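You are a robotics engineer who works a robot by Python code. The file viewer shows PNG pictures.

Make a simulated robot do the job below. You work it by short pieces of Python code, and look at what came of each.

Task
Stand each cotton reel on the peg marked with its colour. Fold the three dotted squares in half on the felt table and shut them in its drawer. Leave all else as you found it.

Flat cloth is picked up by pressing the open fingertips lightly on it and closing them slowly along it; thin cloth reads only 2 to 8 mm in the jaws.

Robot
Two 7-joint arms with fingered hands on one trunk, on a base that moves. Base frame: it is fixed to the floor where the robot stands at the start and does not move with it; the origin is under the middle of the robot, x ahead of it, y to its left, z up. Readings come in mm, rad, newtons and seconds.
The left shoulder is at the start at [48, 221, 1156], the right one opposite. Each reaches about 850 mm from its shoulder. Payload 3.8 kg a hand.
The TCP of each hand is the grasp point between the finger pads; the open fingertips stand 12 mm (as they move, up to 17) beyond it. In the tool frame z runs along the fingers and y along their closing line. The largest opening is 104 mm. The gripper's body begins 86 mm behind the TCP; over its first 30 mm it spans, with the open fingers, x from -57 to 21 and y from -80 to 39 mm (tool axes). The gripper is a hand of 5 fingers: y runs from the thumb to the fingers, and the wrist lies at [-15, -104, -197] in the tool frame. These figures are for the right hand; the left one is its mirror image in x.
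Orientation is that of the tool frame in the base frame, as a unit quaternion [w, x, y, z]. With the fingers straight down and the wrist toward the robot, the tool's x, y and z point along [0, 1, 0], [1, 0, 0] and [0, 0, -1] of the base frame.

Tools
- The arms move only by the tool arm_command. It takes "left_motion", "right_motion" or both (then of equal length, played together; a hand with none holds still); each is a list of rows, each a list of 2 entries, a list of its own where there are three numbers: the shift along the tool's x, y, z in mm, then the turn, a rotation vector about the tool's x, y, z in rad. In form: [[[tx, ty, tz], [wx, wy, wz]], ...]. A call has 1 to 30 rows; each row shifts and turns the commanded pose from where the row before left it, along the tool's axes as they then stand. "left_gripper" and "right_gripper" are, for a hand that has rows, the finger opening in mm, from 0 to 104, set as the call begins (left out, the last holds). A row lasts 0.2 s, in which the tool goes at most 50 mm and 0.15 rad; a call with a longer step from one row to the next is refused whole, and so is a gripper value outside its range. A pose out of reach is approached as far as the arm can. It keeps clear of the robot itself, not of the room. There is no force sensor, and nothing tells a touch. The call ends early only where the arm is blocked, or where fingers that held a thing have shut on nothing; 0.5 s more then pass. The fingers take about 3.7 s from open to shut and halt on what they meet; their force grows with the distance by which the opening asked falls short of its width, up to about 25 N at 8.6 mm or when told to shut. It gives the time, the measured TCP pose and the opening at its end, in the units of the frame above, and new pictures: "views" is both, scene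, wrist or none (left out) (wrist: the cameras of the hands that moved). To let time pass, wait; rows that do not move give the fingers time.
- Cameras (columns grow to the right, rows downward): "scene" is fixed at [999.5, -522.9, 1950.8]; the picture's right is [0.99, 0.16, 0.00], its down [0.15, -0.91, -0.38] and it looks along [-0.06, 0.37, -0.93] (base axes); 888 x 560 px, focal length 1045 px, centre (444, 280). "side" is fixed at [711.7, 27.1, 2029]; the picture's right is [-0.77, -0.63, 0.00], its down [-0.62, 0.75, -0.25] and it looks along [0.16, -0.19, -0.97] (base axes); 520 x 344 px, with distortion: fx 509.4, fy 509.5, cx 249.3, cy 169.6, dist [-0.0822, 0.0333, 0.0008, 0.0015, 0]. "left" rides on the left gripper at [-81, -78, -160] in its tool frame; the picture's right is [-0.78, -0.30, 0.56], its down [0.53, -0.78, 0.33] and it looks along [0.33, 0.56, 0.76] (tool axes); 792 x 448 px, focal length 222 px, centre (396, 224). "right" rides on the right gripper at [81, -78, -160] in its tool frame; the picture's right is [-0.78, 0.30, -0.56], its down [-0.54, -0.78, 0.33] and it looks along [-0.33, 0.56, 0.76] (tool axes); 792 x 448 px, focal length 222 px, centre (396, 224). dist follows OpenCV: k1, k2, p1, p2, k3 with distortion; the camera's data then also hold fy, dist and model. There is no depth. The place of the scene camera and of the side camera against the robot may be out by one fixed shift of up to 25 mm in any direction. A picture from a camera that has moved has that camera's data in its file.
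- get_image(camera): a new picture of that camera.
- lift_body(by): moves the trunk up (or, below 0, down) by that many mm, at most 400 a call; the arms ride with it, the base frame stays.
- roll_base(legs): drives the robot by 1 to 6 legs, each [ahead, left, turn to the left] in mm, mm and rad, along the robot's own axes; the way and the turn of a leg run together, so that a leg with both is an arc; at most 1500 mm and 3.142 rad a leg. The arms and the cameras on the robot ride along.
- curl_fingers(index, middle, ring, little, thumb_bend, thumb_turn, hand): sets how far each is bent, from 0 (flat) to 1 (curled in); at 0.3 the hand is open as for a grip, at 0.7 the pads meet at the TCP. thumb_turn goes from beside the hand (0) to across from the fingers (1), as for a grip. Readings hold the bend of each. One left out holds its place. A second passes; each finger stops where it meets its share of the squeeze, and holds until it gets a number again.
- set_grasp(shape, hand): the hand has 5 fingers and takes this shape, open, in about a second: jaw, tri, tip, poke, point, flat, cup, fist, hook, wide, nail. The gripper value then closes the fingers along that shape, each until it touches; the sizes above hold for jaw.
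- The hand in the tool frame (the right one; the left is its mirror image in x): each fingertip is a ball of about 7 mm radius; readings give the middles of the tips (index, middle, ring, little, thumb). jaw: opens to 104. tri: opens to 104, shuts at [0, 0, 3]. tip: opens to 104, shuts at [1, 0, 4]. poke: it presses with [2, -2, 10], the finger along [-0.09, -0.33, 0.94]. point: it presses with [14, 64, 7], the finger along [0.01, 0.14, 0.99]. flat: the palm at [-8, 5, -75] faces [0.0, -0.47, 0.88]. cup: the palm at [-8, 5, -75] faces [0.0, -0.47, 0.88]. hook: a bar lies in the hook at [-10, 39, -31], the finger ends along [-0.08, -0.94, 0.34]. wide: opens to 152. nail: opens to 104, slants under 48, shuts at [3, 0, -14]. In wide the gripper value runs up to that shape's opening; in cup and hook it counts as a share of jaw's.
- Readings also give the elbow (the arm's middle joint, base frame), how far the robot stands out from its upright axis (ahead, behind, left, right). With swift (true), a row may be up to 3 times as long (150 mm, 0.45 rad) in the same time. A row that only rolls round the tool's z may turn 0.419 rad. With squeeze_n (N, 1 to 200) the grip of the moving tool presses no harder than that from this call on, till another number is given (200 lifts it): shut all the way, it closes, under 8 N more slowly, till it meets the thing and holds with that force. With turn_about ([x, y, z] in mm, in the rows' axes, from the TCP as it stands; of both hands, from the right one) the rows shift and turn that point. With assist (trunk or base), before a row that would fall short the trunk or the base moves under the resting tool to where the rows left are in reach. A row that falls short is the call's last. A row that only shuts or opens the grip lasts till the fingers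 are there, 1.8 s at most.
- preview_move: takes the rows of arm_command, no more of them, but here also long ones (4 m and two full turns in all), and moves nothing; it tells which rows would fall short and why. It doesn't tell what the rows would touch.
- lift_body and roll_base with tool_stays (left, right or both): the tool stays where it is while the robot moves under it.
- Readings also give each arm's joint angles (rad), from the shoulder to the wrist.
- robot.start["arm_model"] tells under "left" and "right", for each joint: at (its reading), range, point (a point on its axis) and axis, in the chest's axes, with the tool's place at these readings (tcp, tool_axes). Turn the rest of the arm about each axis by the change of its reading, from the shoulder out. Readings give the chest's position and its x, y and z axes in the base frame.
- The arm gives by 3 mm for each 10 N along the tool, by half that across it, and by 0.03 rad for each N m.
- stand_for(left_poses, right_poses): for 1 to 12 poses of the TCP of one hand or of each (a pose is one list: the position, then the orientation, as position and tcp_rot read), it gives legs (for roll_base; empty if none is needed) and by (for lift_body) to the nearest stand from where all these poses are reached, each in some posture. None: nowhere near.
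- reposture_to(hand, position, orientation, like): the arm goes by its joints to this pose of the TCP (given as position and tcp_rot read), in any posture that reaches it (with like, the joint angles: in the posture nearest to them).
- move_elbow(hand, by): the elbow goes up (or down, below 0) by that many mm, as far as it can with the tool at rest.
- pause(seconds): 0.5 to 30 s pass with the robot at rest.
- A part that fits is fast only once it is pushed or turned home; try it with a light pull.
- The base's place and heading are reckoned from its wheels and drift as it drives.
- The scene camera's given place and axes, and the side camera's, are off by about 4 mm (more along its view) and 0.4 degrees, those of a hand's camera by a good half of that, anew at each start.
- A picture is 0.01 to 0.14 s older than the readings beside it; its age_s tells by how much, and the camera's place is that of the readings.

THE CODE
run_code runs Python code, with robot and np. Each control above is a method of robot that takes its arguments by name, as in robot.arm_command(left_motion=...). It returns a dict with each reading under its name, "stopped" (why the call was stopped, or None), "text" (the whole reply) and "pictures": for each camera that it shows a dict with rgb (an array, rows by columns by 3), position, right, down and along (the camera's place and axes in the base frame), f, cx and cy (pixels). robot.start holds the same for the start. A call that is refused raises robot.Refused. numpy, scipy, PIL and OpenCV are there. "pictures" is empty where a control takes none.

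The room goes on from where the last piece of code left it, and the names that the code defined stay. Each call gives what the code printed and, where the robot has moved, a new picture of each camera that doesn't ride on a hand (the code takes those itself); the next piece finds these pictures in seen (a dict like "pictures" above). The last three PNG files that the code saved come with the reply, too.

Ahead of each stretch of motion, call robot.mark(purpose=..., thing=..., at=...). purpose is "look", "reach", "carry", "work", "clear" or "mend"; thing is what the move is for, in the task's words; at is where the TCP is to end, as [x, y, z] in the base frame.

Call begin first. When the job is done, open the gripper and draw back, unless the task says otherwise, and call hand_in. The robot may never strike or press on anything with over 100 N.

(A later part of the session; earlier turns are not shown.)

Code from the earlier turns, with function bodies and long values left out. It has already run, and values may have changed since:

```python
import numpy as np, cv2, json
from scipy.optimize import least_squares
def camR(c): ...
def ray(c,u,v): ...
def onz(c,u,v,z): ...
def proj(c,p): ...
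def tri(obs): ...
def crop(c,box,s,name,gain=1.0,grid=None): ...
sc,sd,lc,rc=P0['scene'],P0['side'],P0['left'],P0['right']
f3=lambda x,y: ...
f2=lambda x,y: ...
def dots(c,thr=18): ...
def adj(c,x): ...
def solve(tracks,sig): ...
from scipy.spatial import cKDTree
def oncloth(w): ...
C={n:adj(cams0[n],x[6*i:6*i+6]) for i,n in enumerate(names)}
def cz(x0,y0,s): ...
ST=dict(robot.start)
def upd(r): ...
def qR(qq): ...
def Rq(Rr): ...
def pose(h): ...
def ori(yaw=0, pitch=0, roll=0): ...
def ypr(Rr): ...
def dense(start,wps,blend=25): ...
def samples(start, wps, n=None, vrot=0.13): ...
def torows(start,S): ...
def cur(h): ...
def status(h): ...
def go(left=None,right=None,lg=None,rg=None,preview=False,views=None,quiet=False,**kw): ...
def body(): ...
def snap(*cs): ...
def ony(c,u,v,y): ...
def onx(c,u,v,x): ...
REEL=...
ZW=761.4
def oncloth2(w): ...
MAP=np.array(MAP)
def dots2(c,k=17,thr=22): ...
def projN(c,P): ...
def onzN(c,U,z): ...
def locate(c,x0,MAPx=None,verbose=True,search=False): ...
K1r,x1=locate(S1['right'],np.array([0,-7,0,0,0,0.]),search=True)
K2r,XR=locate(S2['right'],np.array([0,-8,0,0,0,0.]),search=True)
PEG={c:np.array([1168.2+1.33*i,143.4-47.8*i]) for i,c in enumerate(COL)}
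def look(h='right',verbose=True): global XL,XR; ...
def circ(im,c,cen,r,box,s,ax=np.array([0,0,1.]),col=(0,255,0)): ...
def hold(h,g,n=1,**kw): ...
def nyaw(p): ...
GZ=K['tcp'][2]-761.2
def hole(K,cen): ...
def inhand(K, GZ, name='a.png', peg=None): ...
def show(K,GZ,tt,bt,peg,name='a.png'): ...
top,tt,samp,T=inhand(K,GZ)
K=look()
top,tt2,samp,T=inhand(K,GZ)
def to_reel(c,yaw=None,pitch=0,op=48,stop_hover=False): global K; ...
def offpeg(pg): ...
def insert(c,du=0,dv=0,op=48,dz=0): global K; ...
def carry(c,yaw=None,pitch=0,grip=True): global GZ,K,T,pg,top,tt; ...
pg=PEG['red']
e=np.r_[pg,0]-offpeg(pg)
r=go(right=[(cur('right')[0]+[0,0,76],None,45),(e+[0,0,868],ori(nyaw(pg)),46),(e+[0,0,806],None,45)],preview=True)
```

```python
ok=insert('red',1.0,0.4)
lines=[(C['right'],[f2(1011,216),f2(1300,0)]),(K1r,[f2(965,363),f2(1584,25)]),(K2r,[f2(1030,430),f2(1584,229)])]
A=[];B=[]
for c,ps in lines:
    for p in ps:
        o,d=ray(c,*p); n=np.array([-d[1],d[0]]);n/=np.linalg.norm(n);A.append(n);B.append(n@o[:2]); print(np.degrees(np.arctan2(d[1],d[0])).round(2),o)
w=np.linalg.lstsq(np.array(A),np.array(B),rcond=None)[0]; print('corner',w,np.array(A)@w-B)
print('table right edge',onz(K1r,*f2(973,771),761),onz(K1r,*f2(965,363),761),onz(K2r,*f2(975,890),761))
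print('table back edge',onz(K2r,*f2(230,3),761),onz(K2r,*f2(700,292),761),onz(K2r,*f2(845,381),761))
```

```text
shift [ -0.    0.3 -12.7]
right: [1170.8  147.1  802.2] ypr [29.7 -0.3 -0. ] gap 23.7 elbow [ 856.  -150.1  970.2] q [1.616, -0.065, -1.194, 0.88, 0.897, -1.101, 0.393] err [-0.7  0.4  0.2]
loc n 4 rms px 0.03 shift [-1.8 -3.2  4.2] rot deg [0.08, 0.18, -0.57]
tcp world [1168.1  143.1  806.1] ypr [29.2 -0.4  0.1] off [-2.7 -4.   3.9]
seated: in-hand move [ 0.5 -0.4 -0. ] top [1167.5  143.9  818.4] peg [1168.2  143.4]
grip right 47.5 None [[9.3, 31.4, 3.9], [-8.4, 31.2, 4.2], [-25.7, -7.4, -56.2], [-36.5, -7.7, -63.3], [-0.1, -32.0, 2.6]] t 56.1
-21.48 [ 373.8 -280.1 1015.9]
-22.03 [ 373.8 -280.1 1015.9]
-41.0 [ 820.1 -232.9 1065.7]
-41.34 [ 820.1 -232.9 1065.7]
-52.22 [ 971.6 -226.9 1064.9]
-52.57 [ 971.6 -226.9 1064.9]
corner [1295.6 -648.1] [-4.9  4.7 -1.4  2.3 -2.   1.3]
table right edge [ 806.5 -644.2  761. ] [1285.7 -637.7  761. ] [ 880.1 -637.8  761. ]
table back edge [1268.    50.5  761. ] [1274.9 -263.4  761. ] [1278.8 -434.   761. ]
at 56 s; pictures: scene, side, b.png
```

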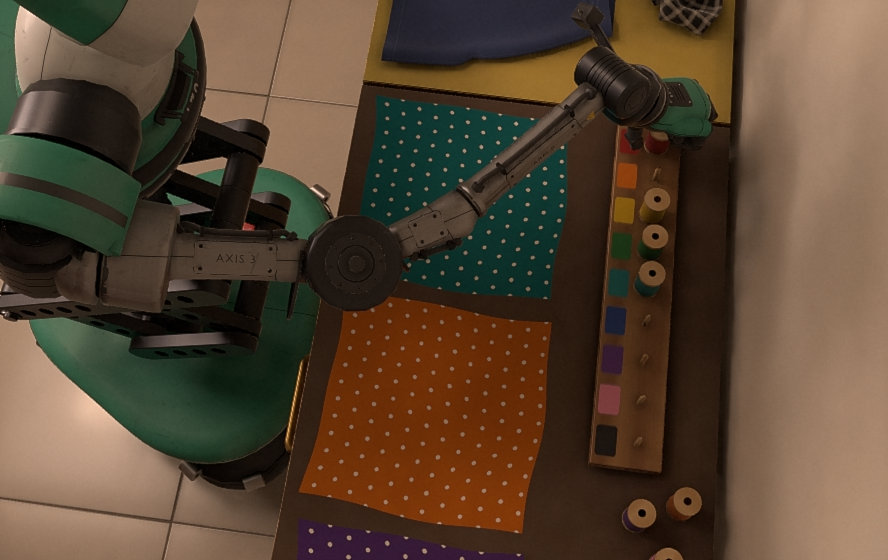

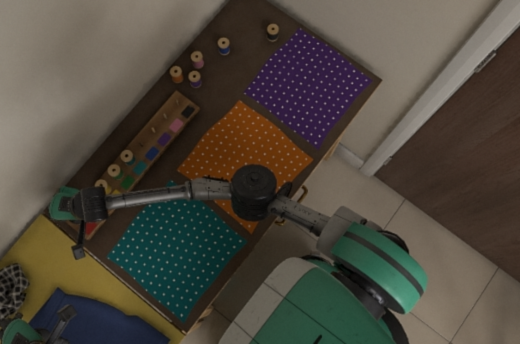

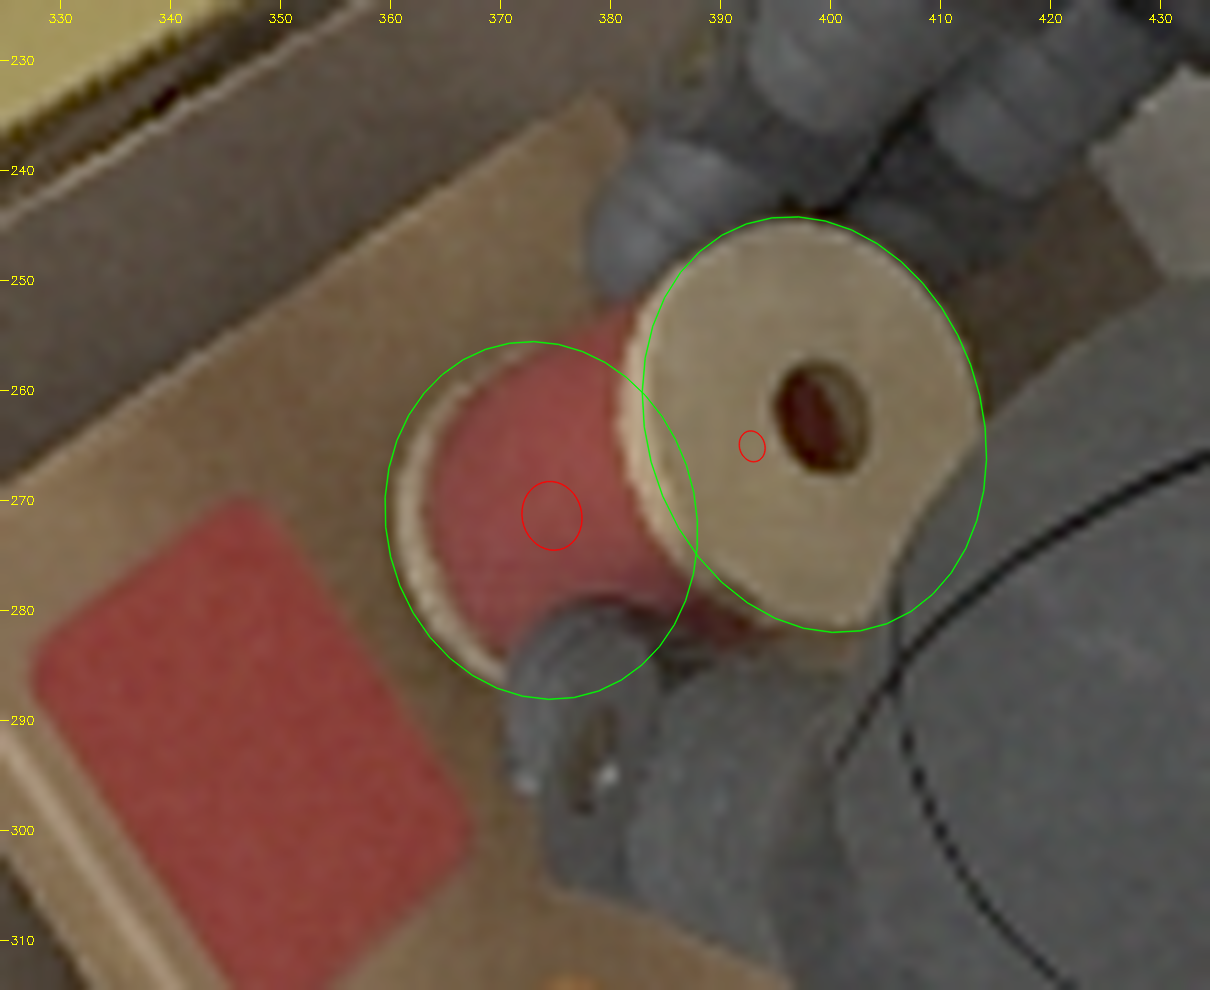

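```python
XR=np.r_[-5.1,-3.9,5.5,np.radians([-0.02,0.18,-0.48])]
OFFR=np.array([-6.6,-4.5,6.0])
to_reel('black',yaw=-29)
```

```text
right: [1123.3 -552.5  784.8] ypr [-28.8  -0.1  -0.1] gap 47.5 elbow [ 700.1 -456.   976.8] q [1.353, 1.173, -0.965, 1.143, 1.056, -1.021, 0.487] err [ 0.3  0.  -0.2]
loc n 18 rms px 0.33 shift [-5.3 -3.9  5.5] rot deg [-0.17, 0.12, -0.62]
tcp world [1116.5 -557.2  790.5] ypr [-29.4  -0.1  -0.3] off [-6.8 -4.7  5.7]
reel seen [1116.3 -556.6  803.5] in tool [  0.3  -0.5 -13. ]
at 61 s; pictures: scene, side, a.png
```

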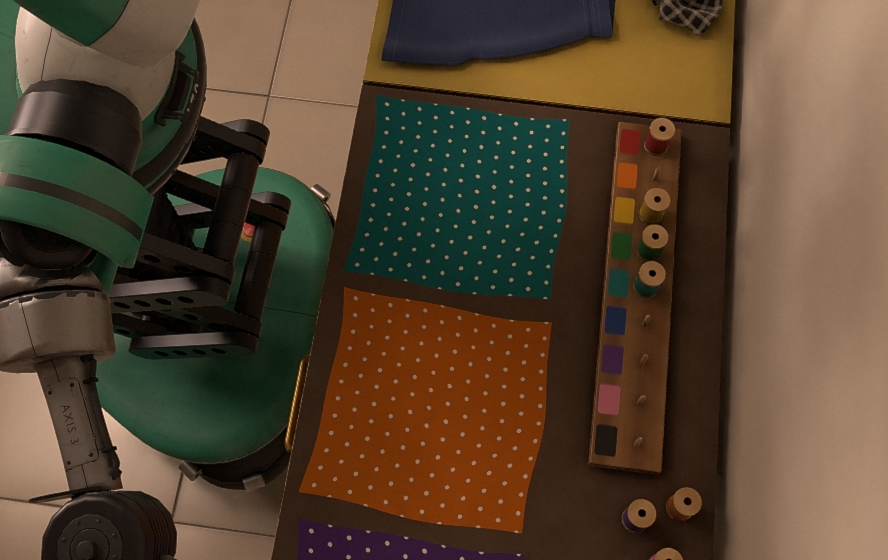

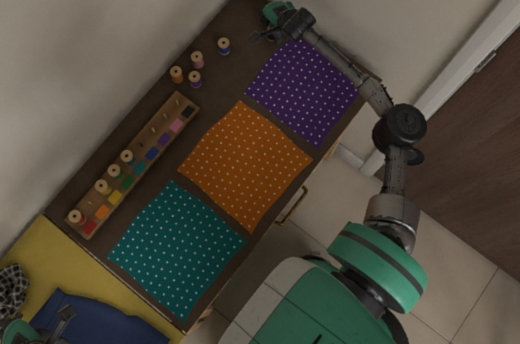

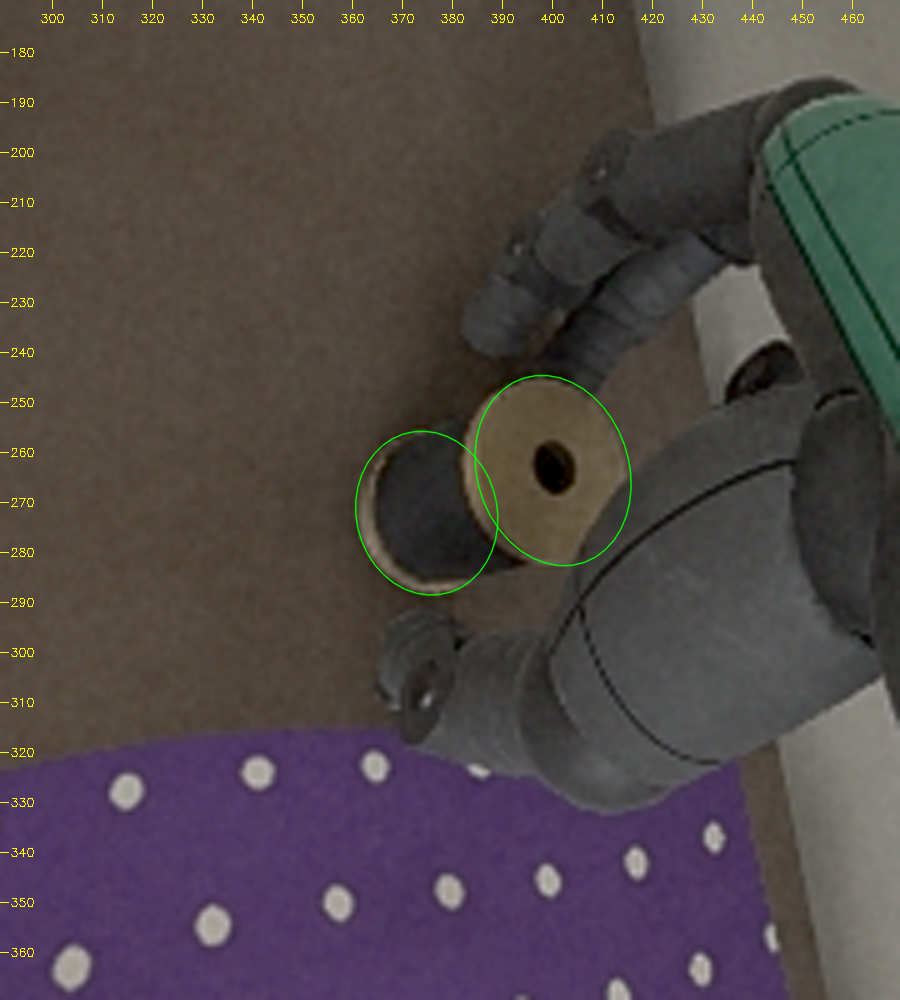

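```python
def offpeg(pg):
    t=(pg[1]+288)/(48+288); return np.array([-5.1,-3.6,5.3])*(1-t)+np.array([-2.9,-3.4,3.3])*t
carry('black')
```

```text
grip right 22.9 None [[7.5, 16.3, 4.3], [-8.0, 17.2, 3.9], [-24.8, -6.5, -60.4], [-36.0, -8.4, -67.2], [0.5, -20.6, 2.9]] t 62.5
right: [1185.  -235.9  846.8] ypr [-4.1 -0.2 -0.2] gap 22.4 elbow [ 791.2 -386.   975. ] q [1.56, 0.792, -1.075, 1.424, 0.939, -1.281, 0.63] err [-0.2  0.4 -0.2]
loc n 5 rms px 0.08 shift [-3.4 -2.5  5.1] rot deg [-0.15, 0.07, -0.43]
tcp world [1180.8 -239.3  852. ] ypr [-4.6 -0.2 -0.3] off [-4.2 -3.4  5.2]
gap 22.4 top tool [ -0.1  -0.9 -13. ] world [1180.  -239.3  865. ] peg [1178.8 -239. ] bottom [1179.8 -239.5  822.7]
at 65 s; pictures: scene, side, a.png
```

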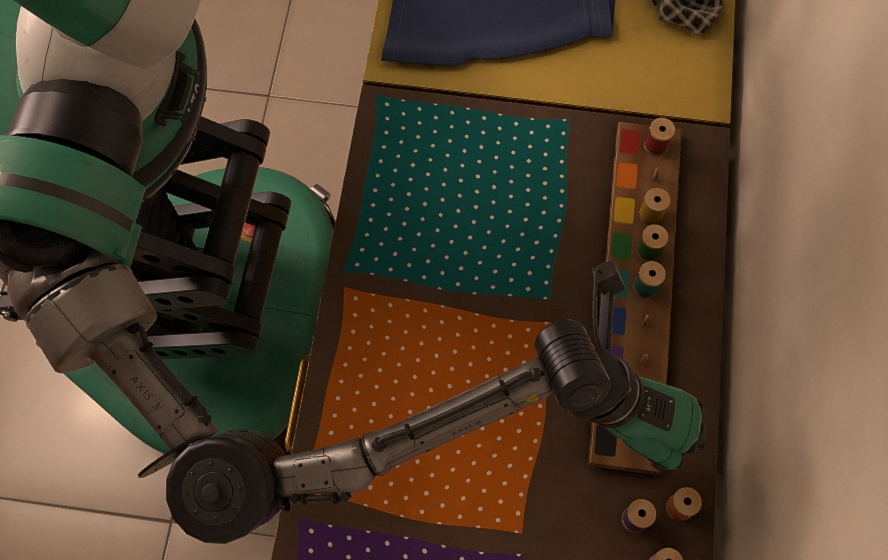

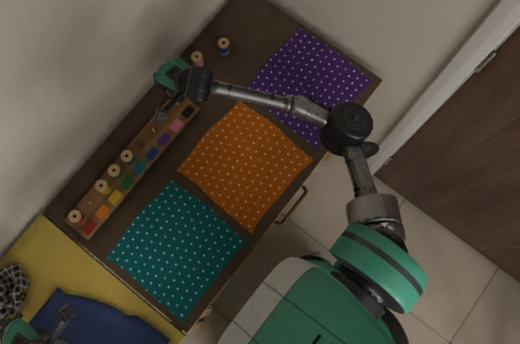

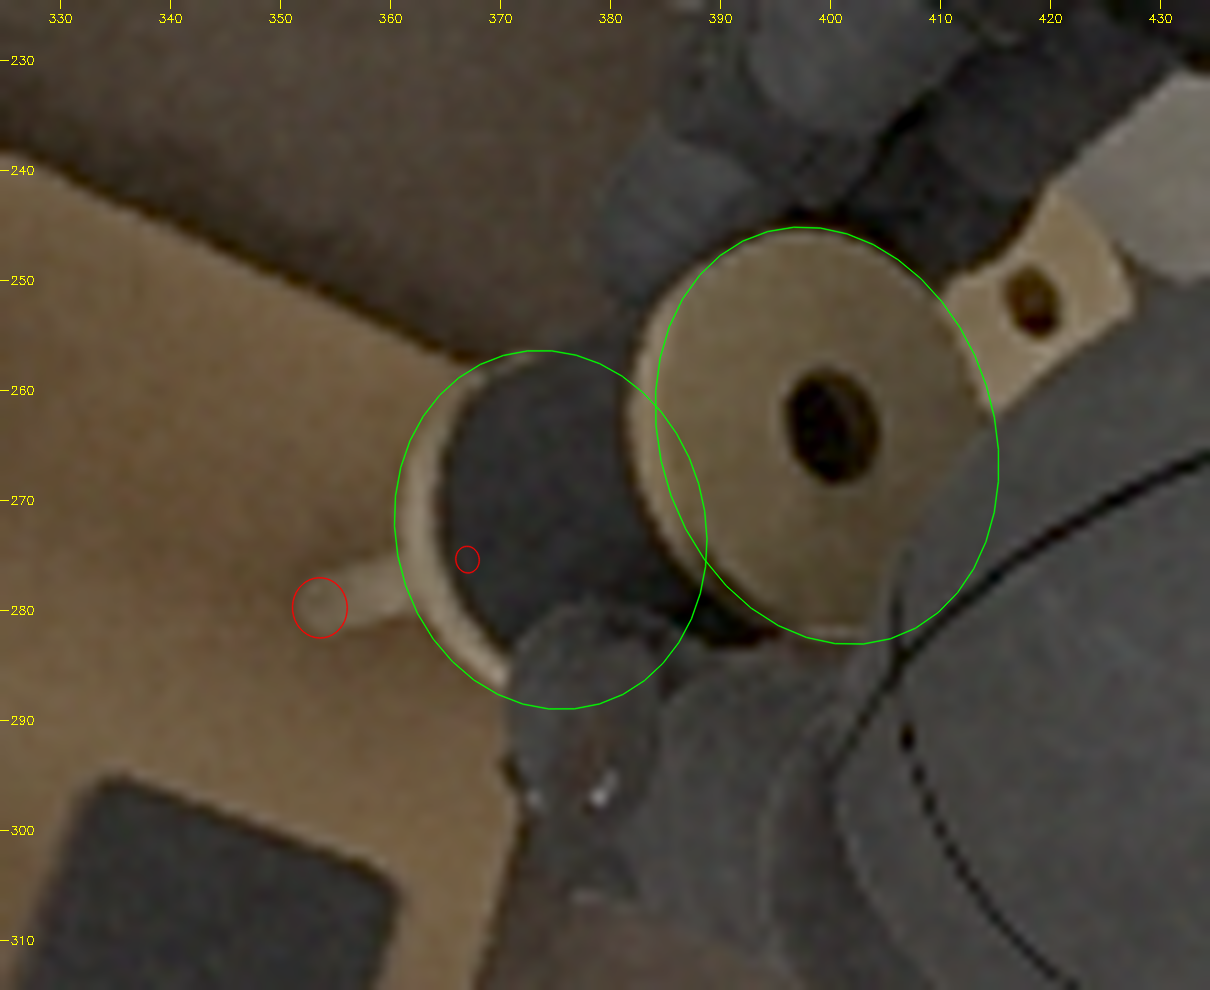

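```python
def locate(c,x0,MAPx=None,verbose=True,search=False):
    M=MAP if MAPx is None else MAPx; Tr=cKDTree(M); U=dots2(c); x0=np.array(x0,float); x=x0.copy()
    if len(U)==0: return adj(c,x),x
    if search:
        Wp=onzN(adj(c,x),U,ZW); best=max(((Tr.query(Wp+[dx,dy,0])[0]<4).sum(),dx,dy) for dx in range(-10,11,2) for dy in range(-10,11,2)); x[:2]+=best[1:]
    for tol in (7,5,3,2):
        Wp=onzN(adj(c,x),U,ZW); d,i=Tr.query(Wp); m=d<tol
        if m.sum()<4:
            if verbose: print('loc: too few dots')
            return adj(c,x0),x0
        sp,sr=(8,.01) if m.sum()>12 else (2,.003)
        f=lambda y:np.r_[(projN(adj(c,y),M[i[m]])[0]-U[m]).ravel()/0.3,(y[:3]-x0[:3])/sp,(y[3:]-x0[3:])/sr]
        s=least_squares(f,x,x_scale=[1,1,1,.003,.003,.003],loss='soft_l1'); x=s.x
    if verbose: print('loc n',m.sum(),'rms px',round(float(np.sqrt((s.fun[:-6]**2).mean())*.3),2),'shift',x[:3],'rot deg',np.degrees(x[3:]).round(2).tolist())
    return adj(c,x),x
OFFR=np.array([-5.5,-4.3,5.6])
if insert('black',0.5,-0.3): to_reel('blue')
```

```text
shift [ -1.4   0.9 -11.2]
right: [1183.1 -235.   801.2] ypr [-4.1  0.1 -0.1] gap 22.7 elbow [ 785.  -387.1  957. ] q [1.477, 0.799, -1.089, 1.429, 0.892, -1.199, 0.66] err [-0.7  0.4  1.4]
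loc: too few dots
tcp world [1178.9 -238.5  806.4] ypr [-4.6  0.  -0.2] off [-4.2 -3.5  5.2]
seated: in-hand move [-0.1  0.2  0. ] top [1178.2 -238.5  819.4] peg [1178.8 -239. ]
grip right 47.4 None [[9.1, 30.3, 4.1], [-8.7, 30.9, 3.8], [-24.1, -7.4, -55.5], [-36.1, -8.4, -62.2], [0.0, -32.3, 2.6]] t 68.0
right: [1197.7 -436.9  785.6] ypr [-21.3  -0.   -0.3] gap 47.5 elbow [ 766.  -408.9  967. ] q [1.475, 0.897, -1.028, 1.049, 0.942, -1.075, 0.513] err [ 0.1 -0.3  0.2]
loc: too few dots
tcp world [1193.4 -440.1  790.9] ypr [-21.8  -0.   -0.4] off [-4.3 -3.2  5.3]
reel seen [1194.4 -439.5  803.5] in tool [  0.9   0.7 -12.6]
at 70 s; pictures: scene, side, b.png, a.png
```

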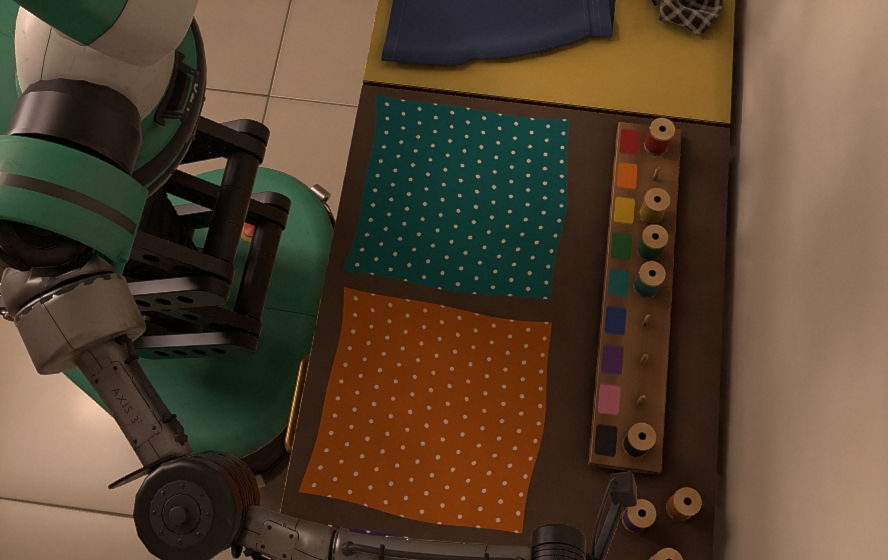

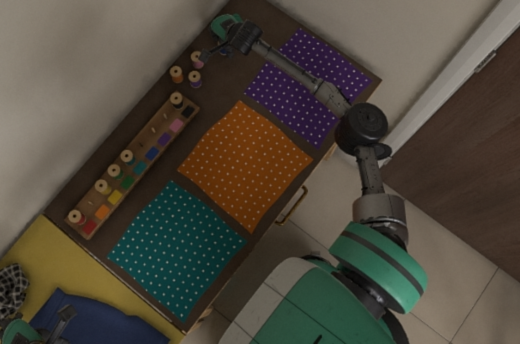

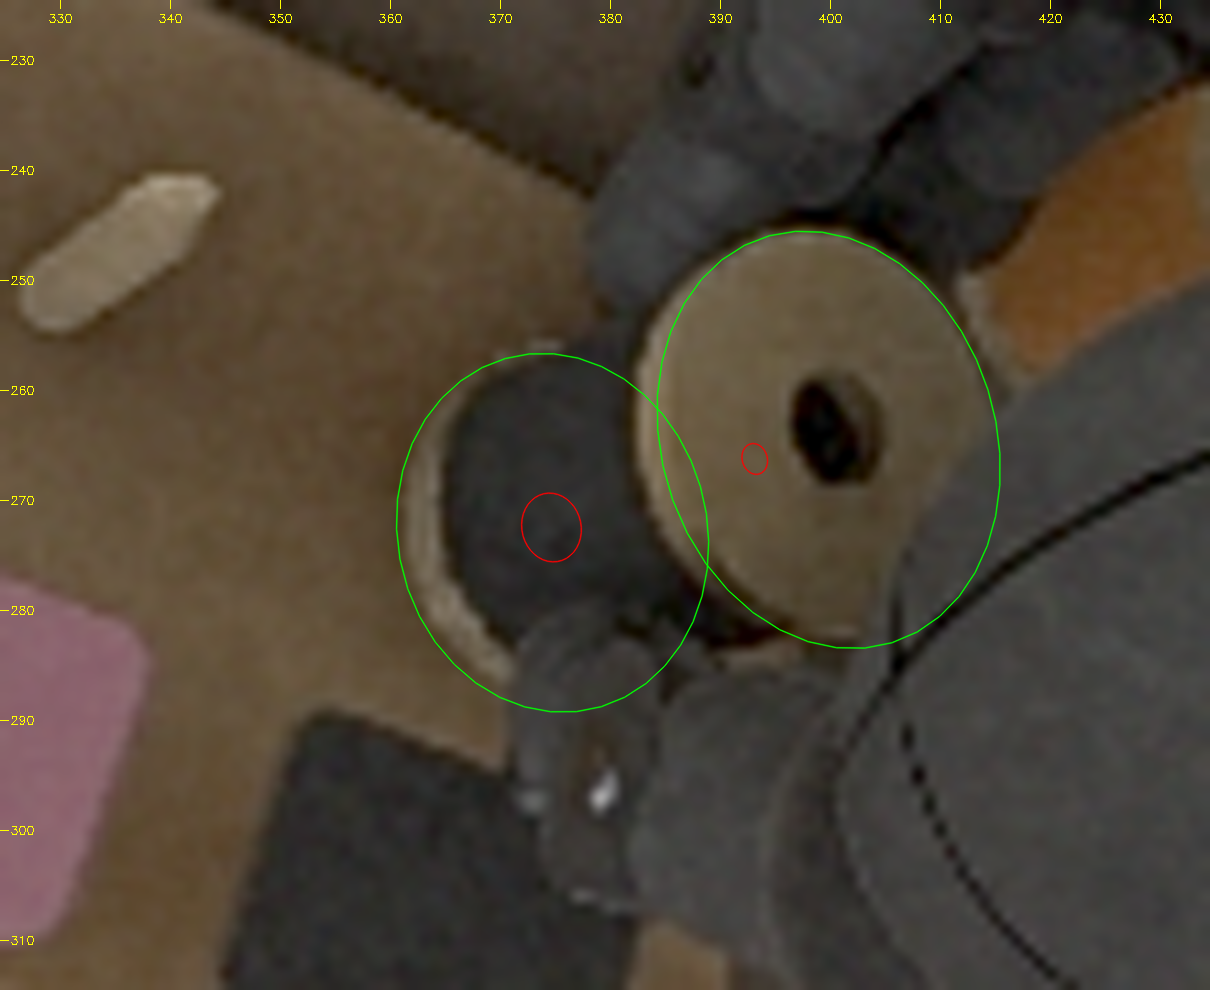

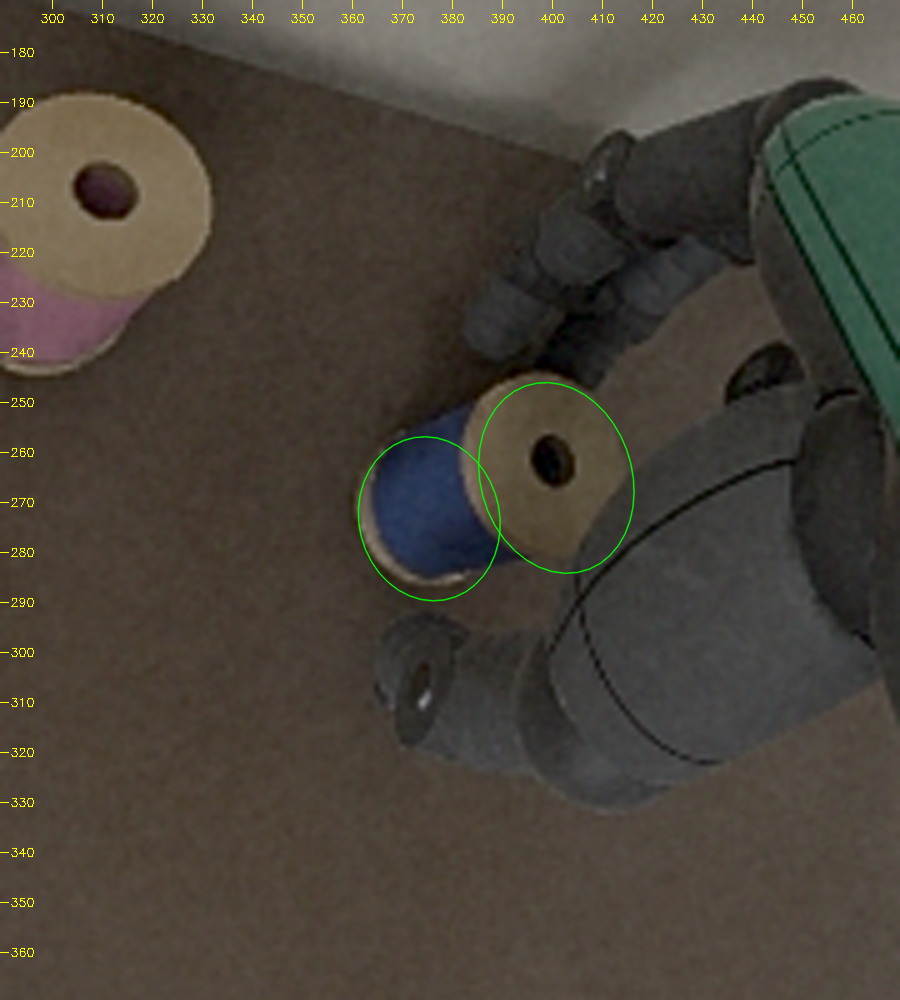

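```python
carry('blue')
```

```text
grip right 22.6 None [[8.8, 16.1, 4.5], [-8.7, 17.4, 4.0], [-24.8, -6.9, -60.3], [-36.6, -7.0, -66.1], [0.4, -22.2, 2.7]] t 72.3
right: [1179.2  -91.8  848. ] ypr [9.5 0.  0.2] gap 22.1 elbow [ 830.  -326.9  972. ] q [1.595, 0.555, -1.127, 1.412, 0.927, -1.286, 0.614] err [-1.1  0.9  0.2]
loc n 15 rms px 0.23 shift [-3.6 -1.9  5.1] rot deg [-0.17, -0.14, -0.4]
tcp world [1175.6  -94.8  853.5] ypr [ 9.1  0.1 -0. ] off [-3.6 -3.   5.5]
gap 22.1 top tool [  0.1  -1.8 -12.6] world [1173.7  -94.9  866.1] peg [1174.9  -95.6] bottom [1173.8  -94.9  823.8]
at 75 s; pictures: scene, side, a.png
```

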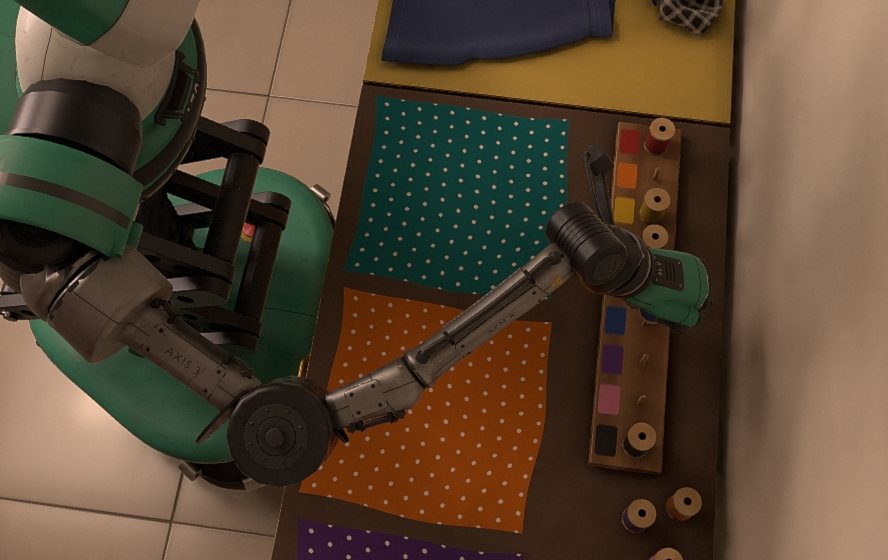

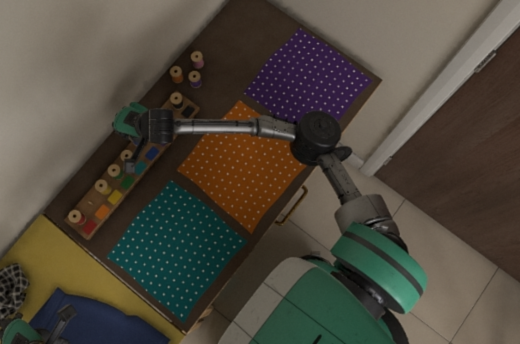

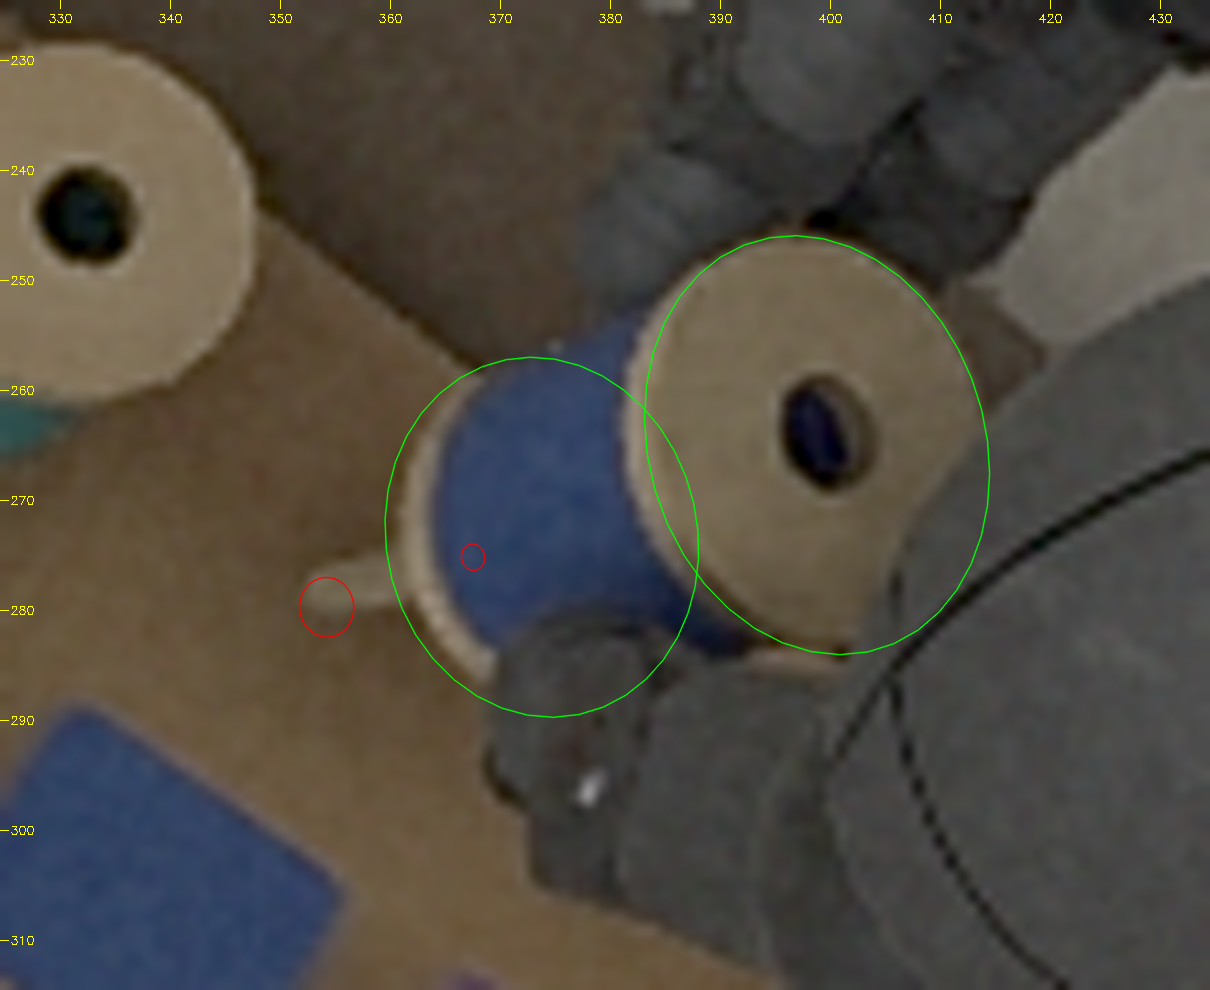

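```python
ok=insert('blue',1.0,-0.2)
c=robot.get_image(camera='right')['pictures']['right']; p,Rr=pose('right')
def tool_pt(c,p,Rr,u,xt):
    o,d=ray(c,*u); o=Rr.inv().apply(o-p); d=Rr.inv().apply(d); return o+d*(xt-o[0])/d[0]
for nm,u in dict(tip=(390,233),dip=(394,218),pip=(409,204),pipout=(412,196),mcpout=(453,186),mid=(430,192)).items(): print(nm,tool_pt(c,p,Rr,u,8),tool_pt(c,p,Rr,u,16))
crop(c,(370,170,480,260),10,'a.png',1.8,10)
crop(rc,(370,170,480,260),10,'c.png',1.8,10)
```

```text
shift [  0.2   0.1 -12.3]
right: [1179.8  -91.8  801. ] ypr [9.4 0.1 0.2] gap 22.2 elbow [ 824.  -327.9  951. ] q [1.515, 0.557, -1.147, 1.405, 0.873, -1.206, 0.632] err [-0.7  0.8  1.4]
loc n 6 rms px 0.24 shift [-3.7 -2.3  5. ] rot deg [-0.18, -0.15, -0.43]
tcp world [1176.   -95.3  806.4] ypr [9.  0.2 0. ] off [-3.8 -3.5  5.4]
seated: in-hand move [-0.8  0.9  0. ] top [1175.2  -96.2  819. ] peg [1174.9  -95.6]
grip right 47.5 None [[8.9, 30.3, 4.1], [-8.6, 31.2, 3.8], [-25.0, -6.9, -56.3], [-37.2, -8.4, -62.5], [-0.2, -31.9, 3.0]] t 78.0
tip [ 8.  34.2 11.3] [16.  21.8 -7.6]
dip [ 8.  55.5 15.9] [16.  40.8 -3.5]
pip [ 8.  63.1 -6.8] [ 16.   47.5 -23.7]
pipout [ 8.  74.1 -7. ] [ 16.   57.3 -23.9]
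mcpout [  8.   47.8 -67.5] [ 16.   33.9 -77.7]
mid [  8.   59.9 -38.5] [ 16.   44.7 -51.9]
at 78 s; pictures: scene, side, b.png, a.png, c.png
```

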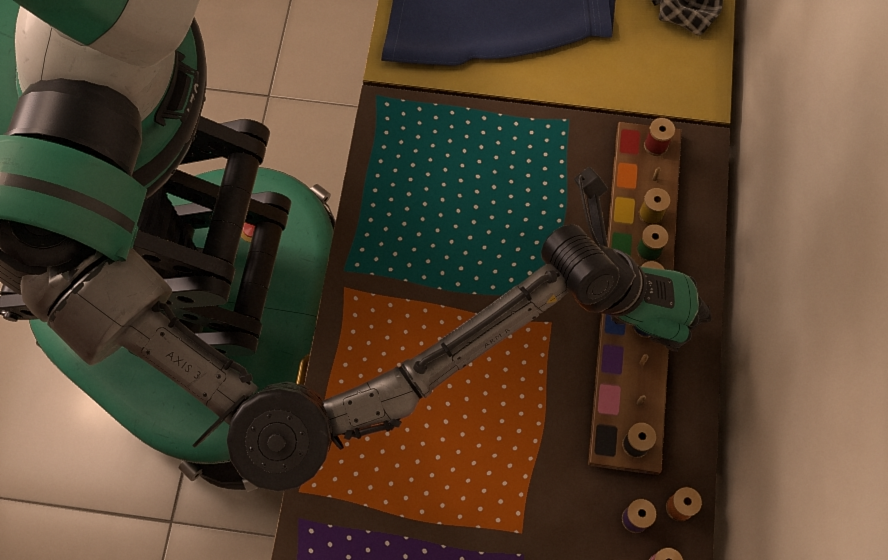

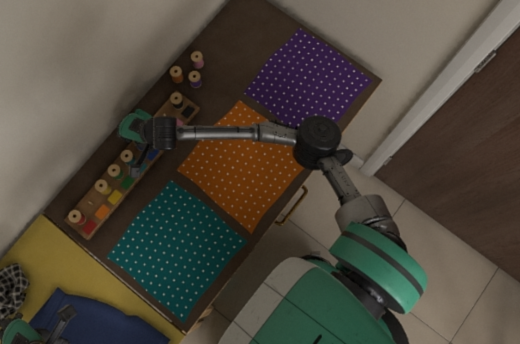

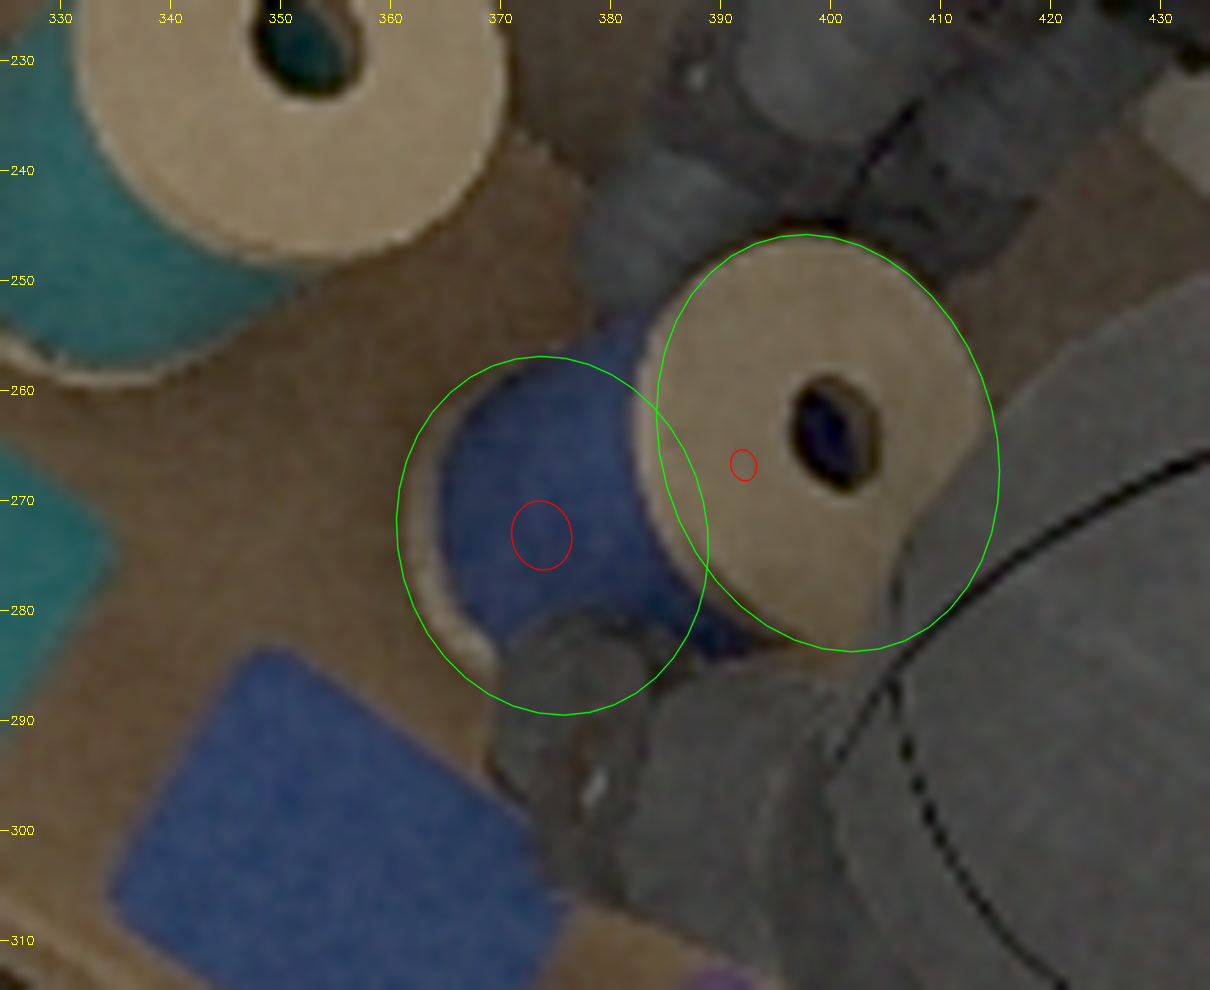

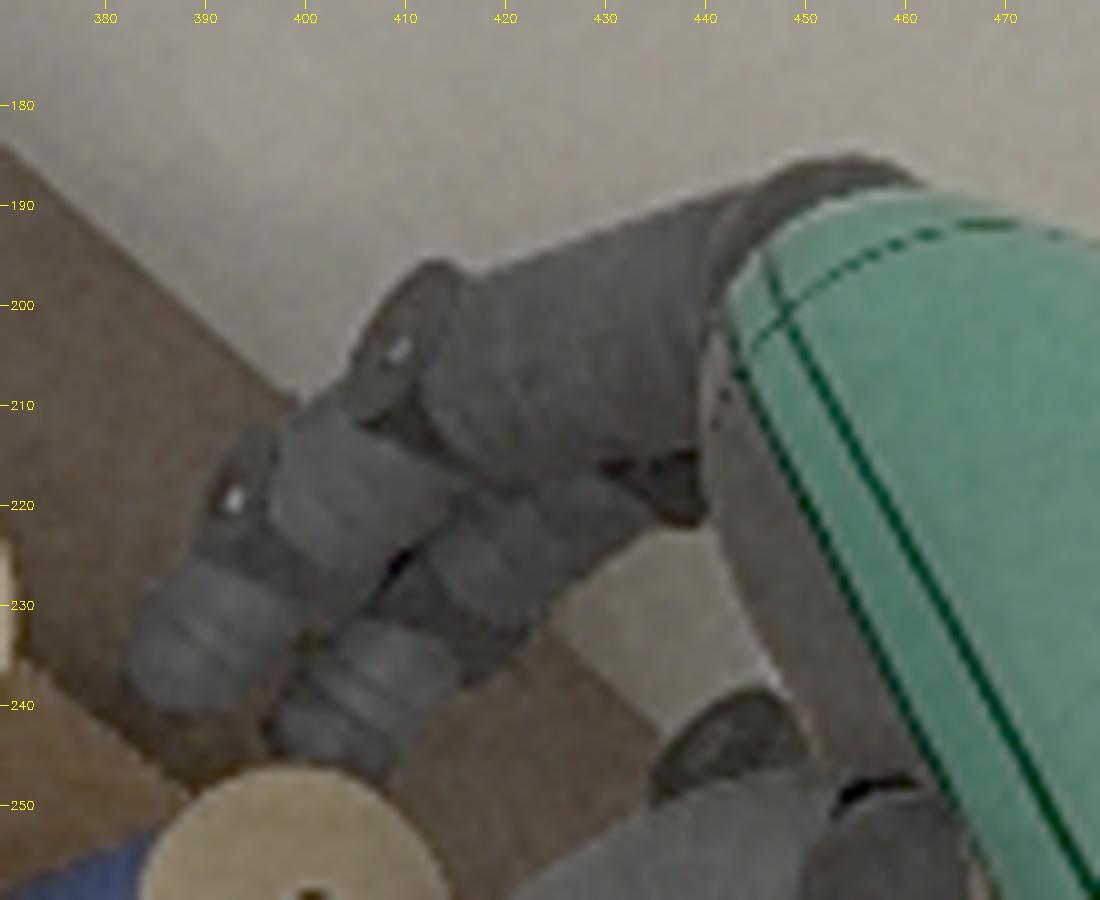

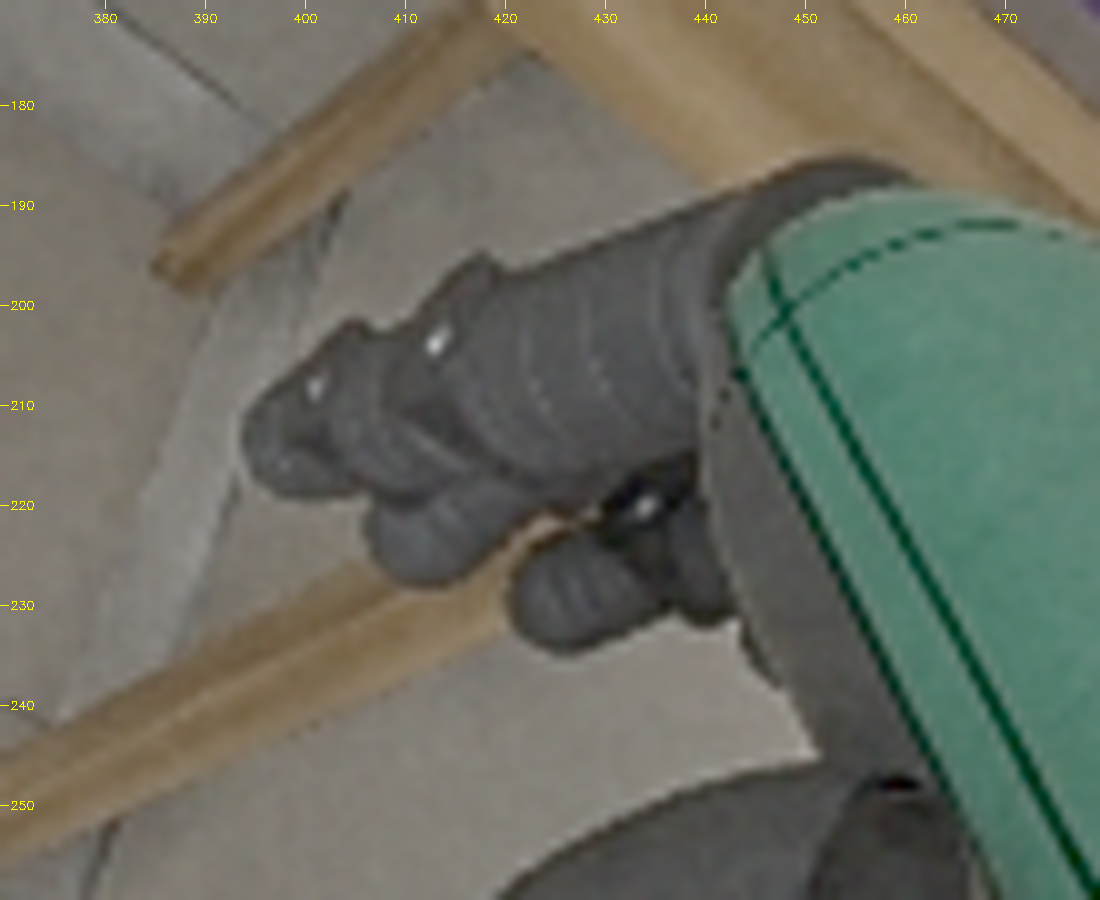

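```python
print('knuckle',K['R'].inv().apply(onz(C['scene'],712,316,831)-K['tcp']))
REEL['pink']=(1220.3,-365.2)
OFFR=np.array([-5.8,-4.5,5.8])
to_reel('pink',yaw=-22,op=46)
```

```text
knuckle [ -8.8  65.  -24.3]
right: [1225.4 -360.5  785.1] ypr [-21.8  -0.    0. ] gap 46.2 elbow [ 795.8 -375.   963. ] q [1.51, 0.745, -1.056, 1.031, 0.836, -1.131, 0.653] err [-0.7  0.2 -0.1]
loc: too few dots
tcp world [1221.3 -363.7  790.5] ypr [-22.2   0.2  -0.1] off [-4.1 -3.2  5.4]
reel seen [1222.8 -364.   803.5] in tool [  0.2   1.5 -13. ]
at 81 s; pictures: scene, side, a.png
```

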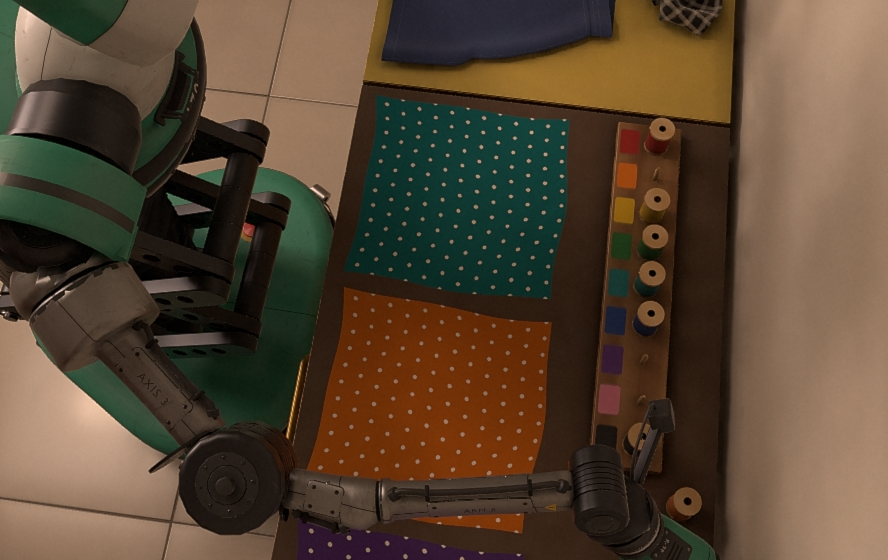

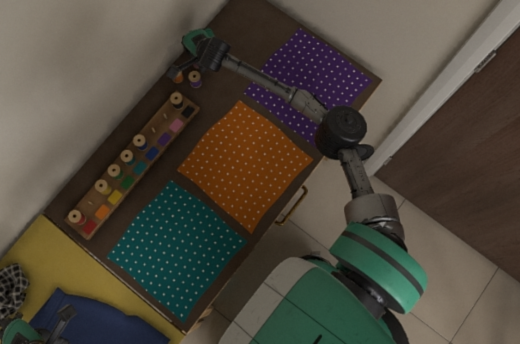

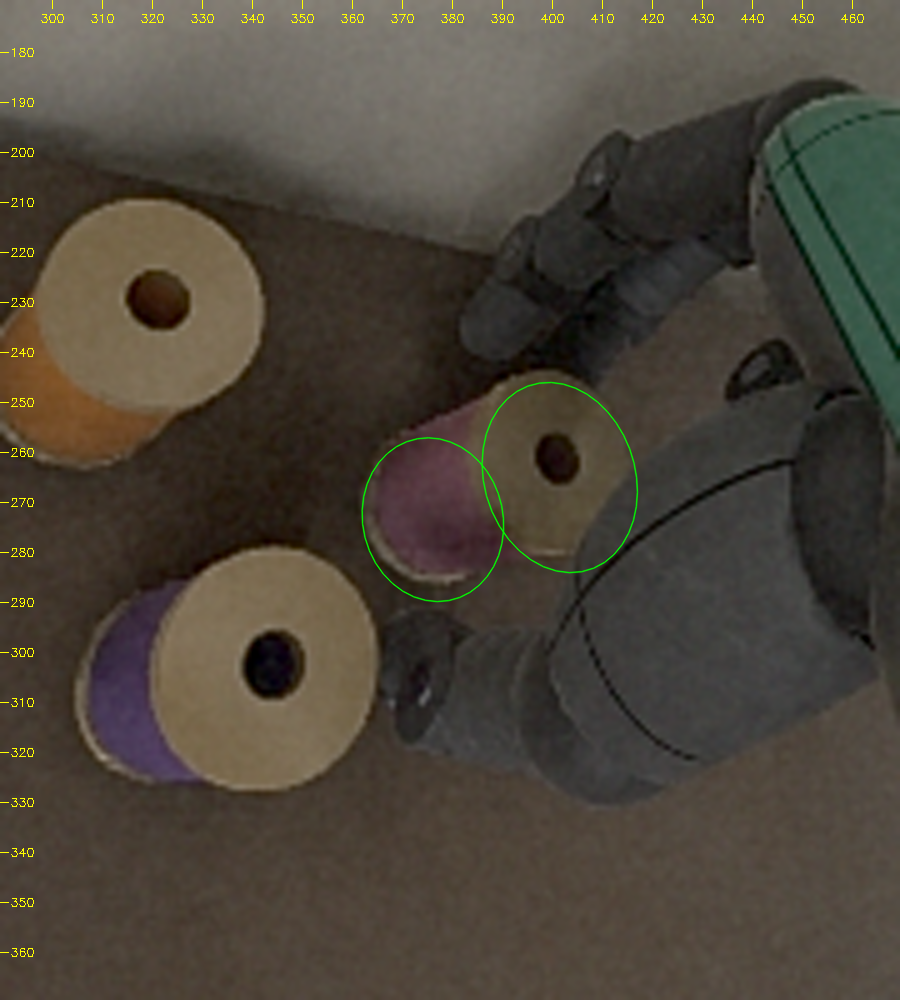

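```python
def offpeg(pg):
    t=(pg[1]+240)/(336.); return np.array([-4.2,-3.4,5.3])*(1-t)+np.array([-2.6,-3.3,4.5])*t
carry('pink')
```

```text
grip right 20.3 None [[8.7, 14.6, 4.0], [-9.3, 17.5, 3.2], [-25.5, -7.7, -59.5], [-36.1, -8.3, -66.3], [-0.5, -21.0, 3.3]] t 82.4
right: [1182.4 -187.8  846.9] ypr [ 0.3 -0.1  0.1] gap 20.0 elbow [ 803.2 -369.8  972.8] q [1.562, 0.724, -1.086, 1.443, 0.93, -1.29, 0.635] err [-0.7  0.8  0.1]
loc n 5 rms px 0.09 shift [-4.2 -2.5  5.6] rot deg [-0.15, -0.13, -0.36]
tcp world [1178.  -191.2  852.9] ypr [-0.   0.  -0.1] off [-4.4 -3.4  6. ]
gap 20.0 top tool [ -0.7  -1.2 -13. ] world [1176.8 -191.9  865.9] peg [1177.5 -191.2] bottom [1176.9 -191.9  823.6]
at 84 s; pictures: scene, side, a.png
```

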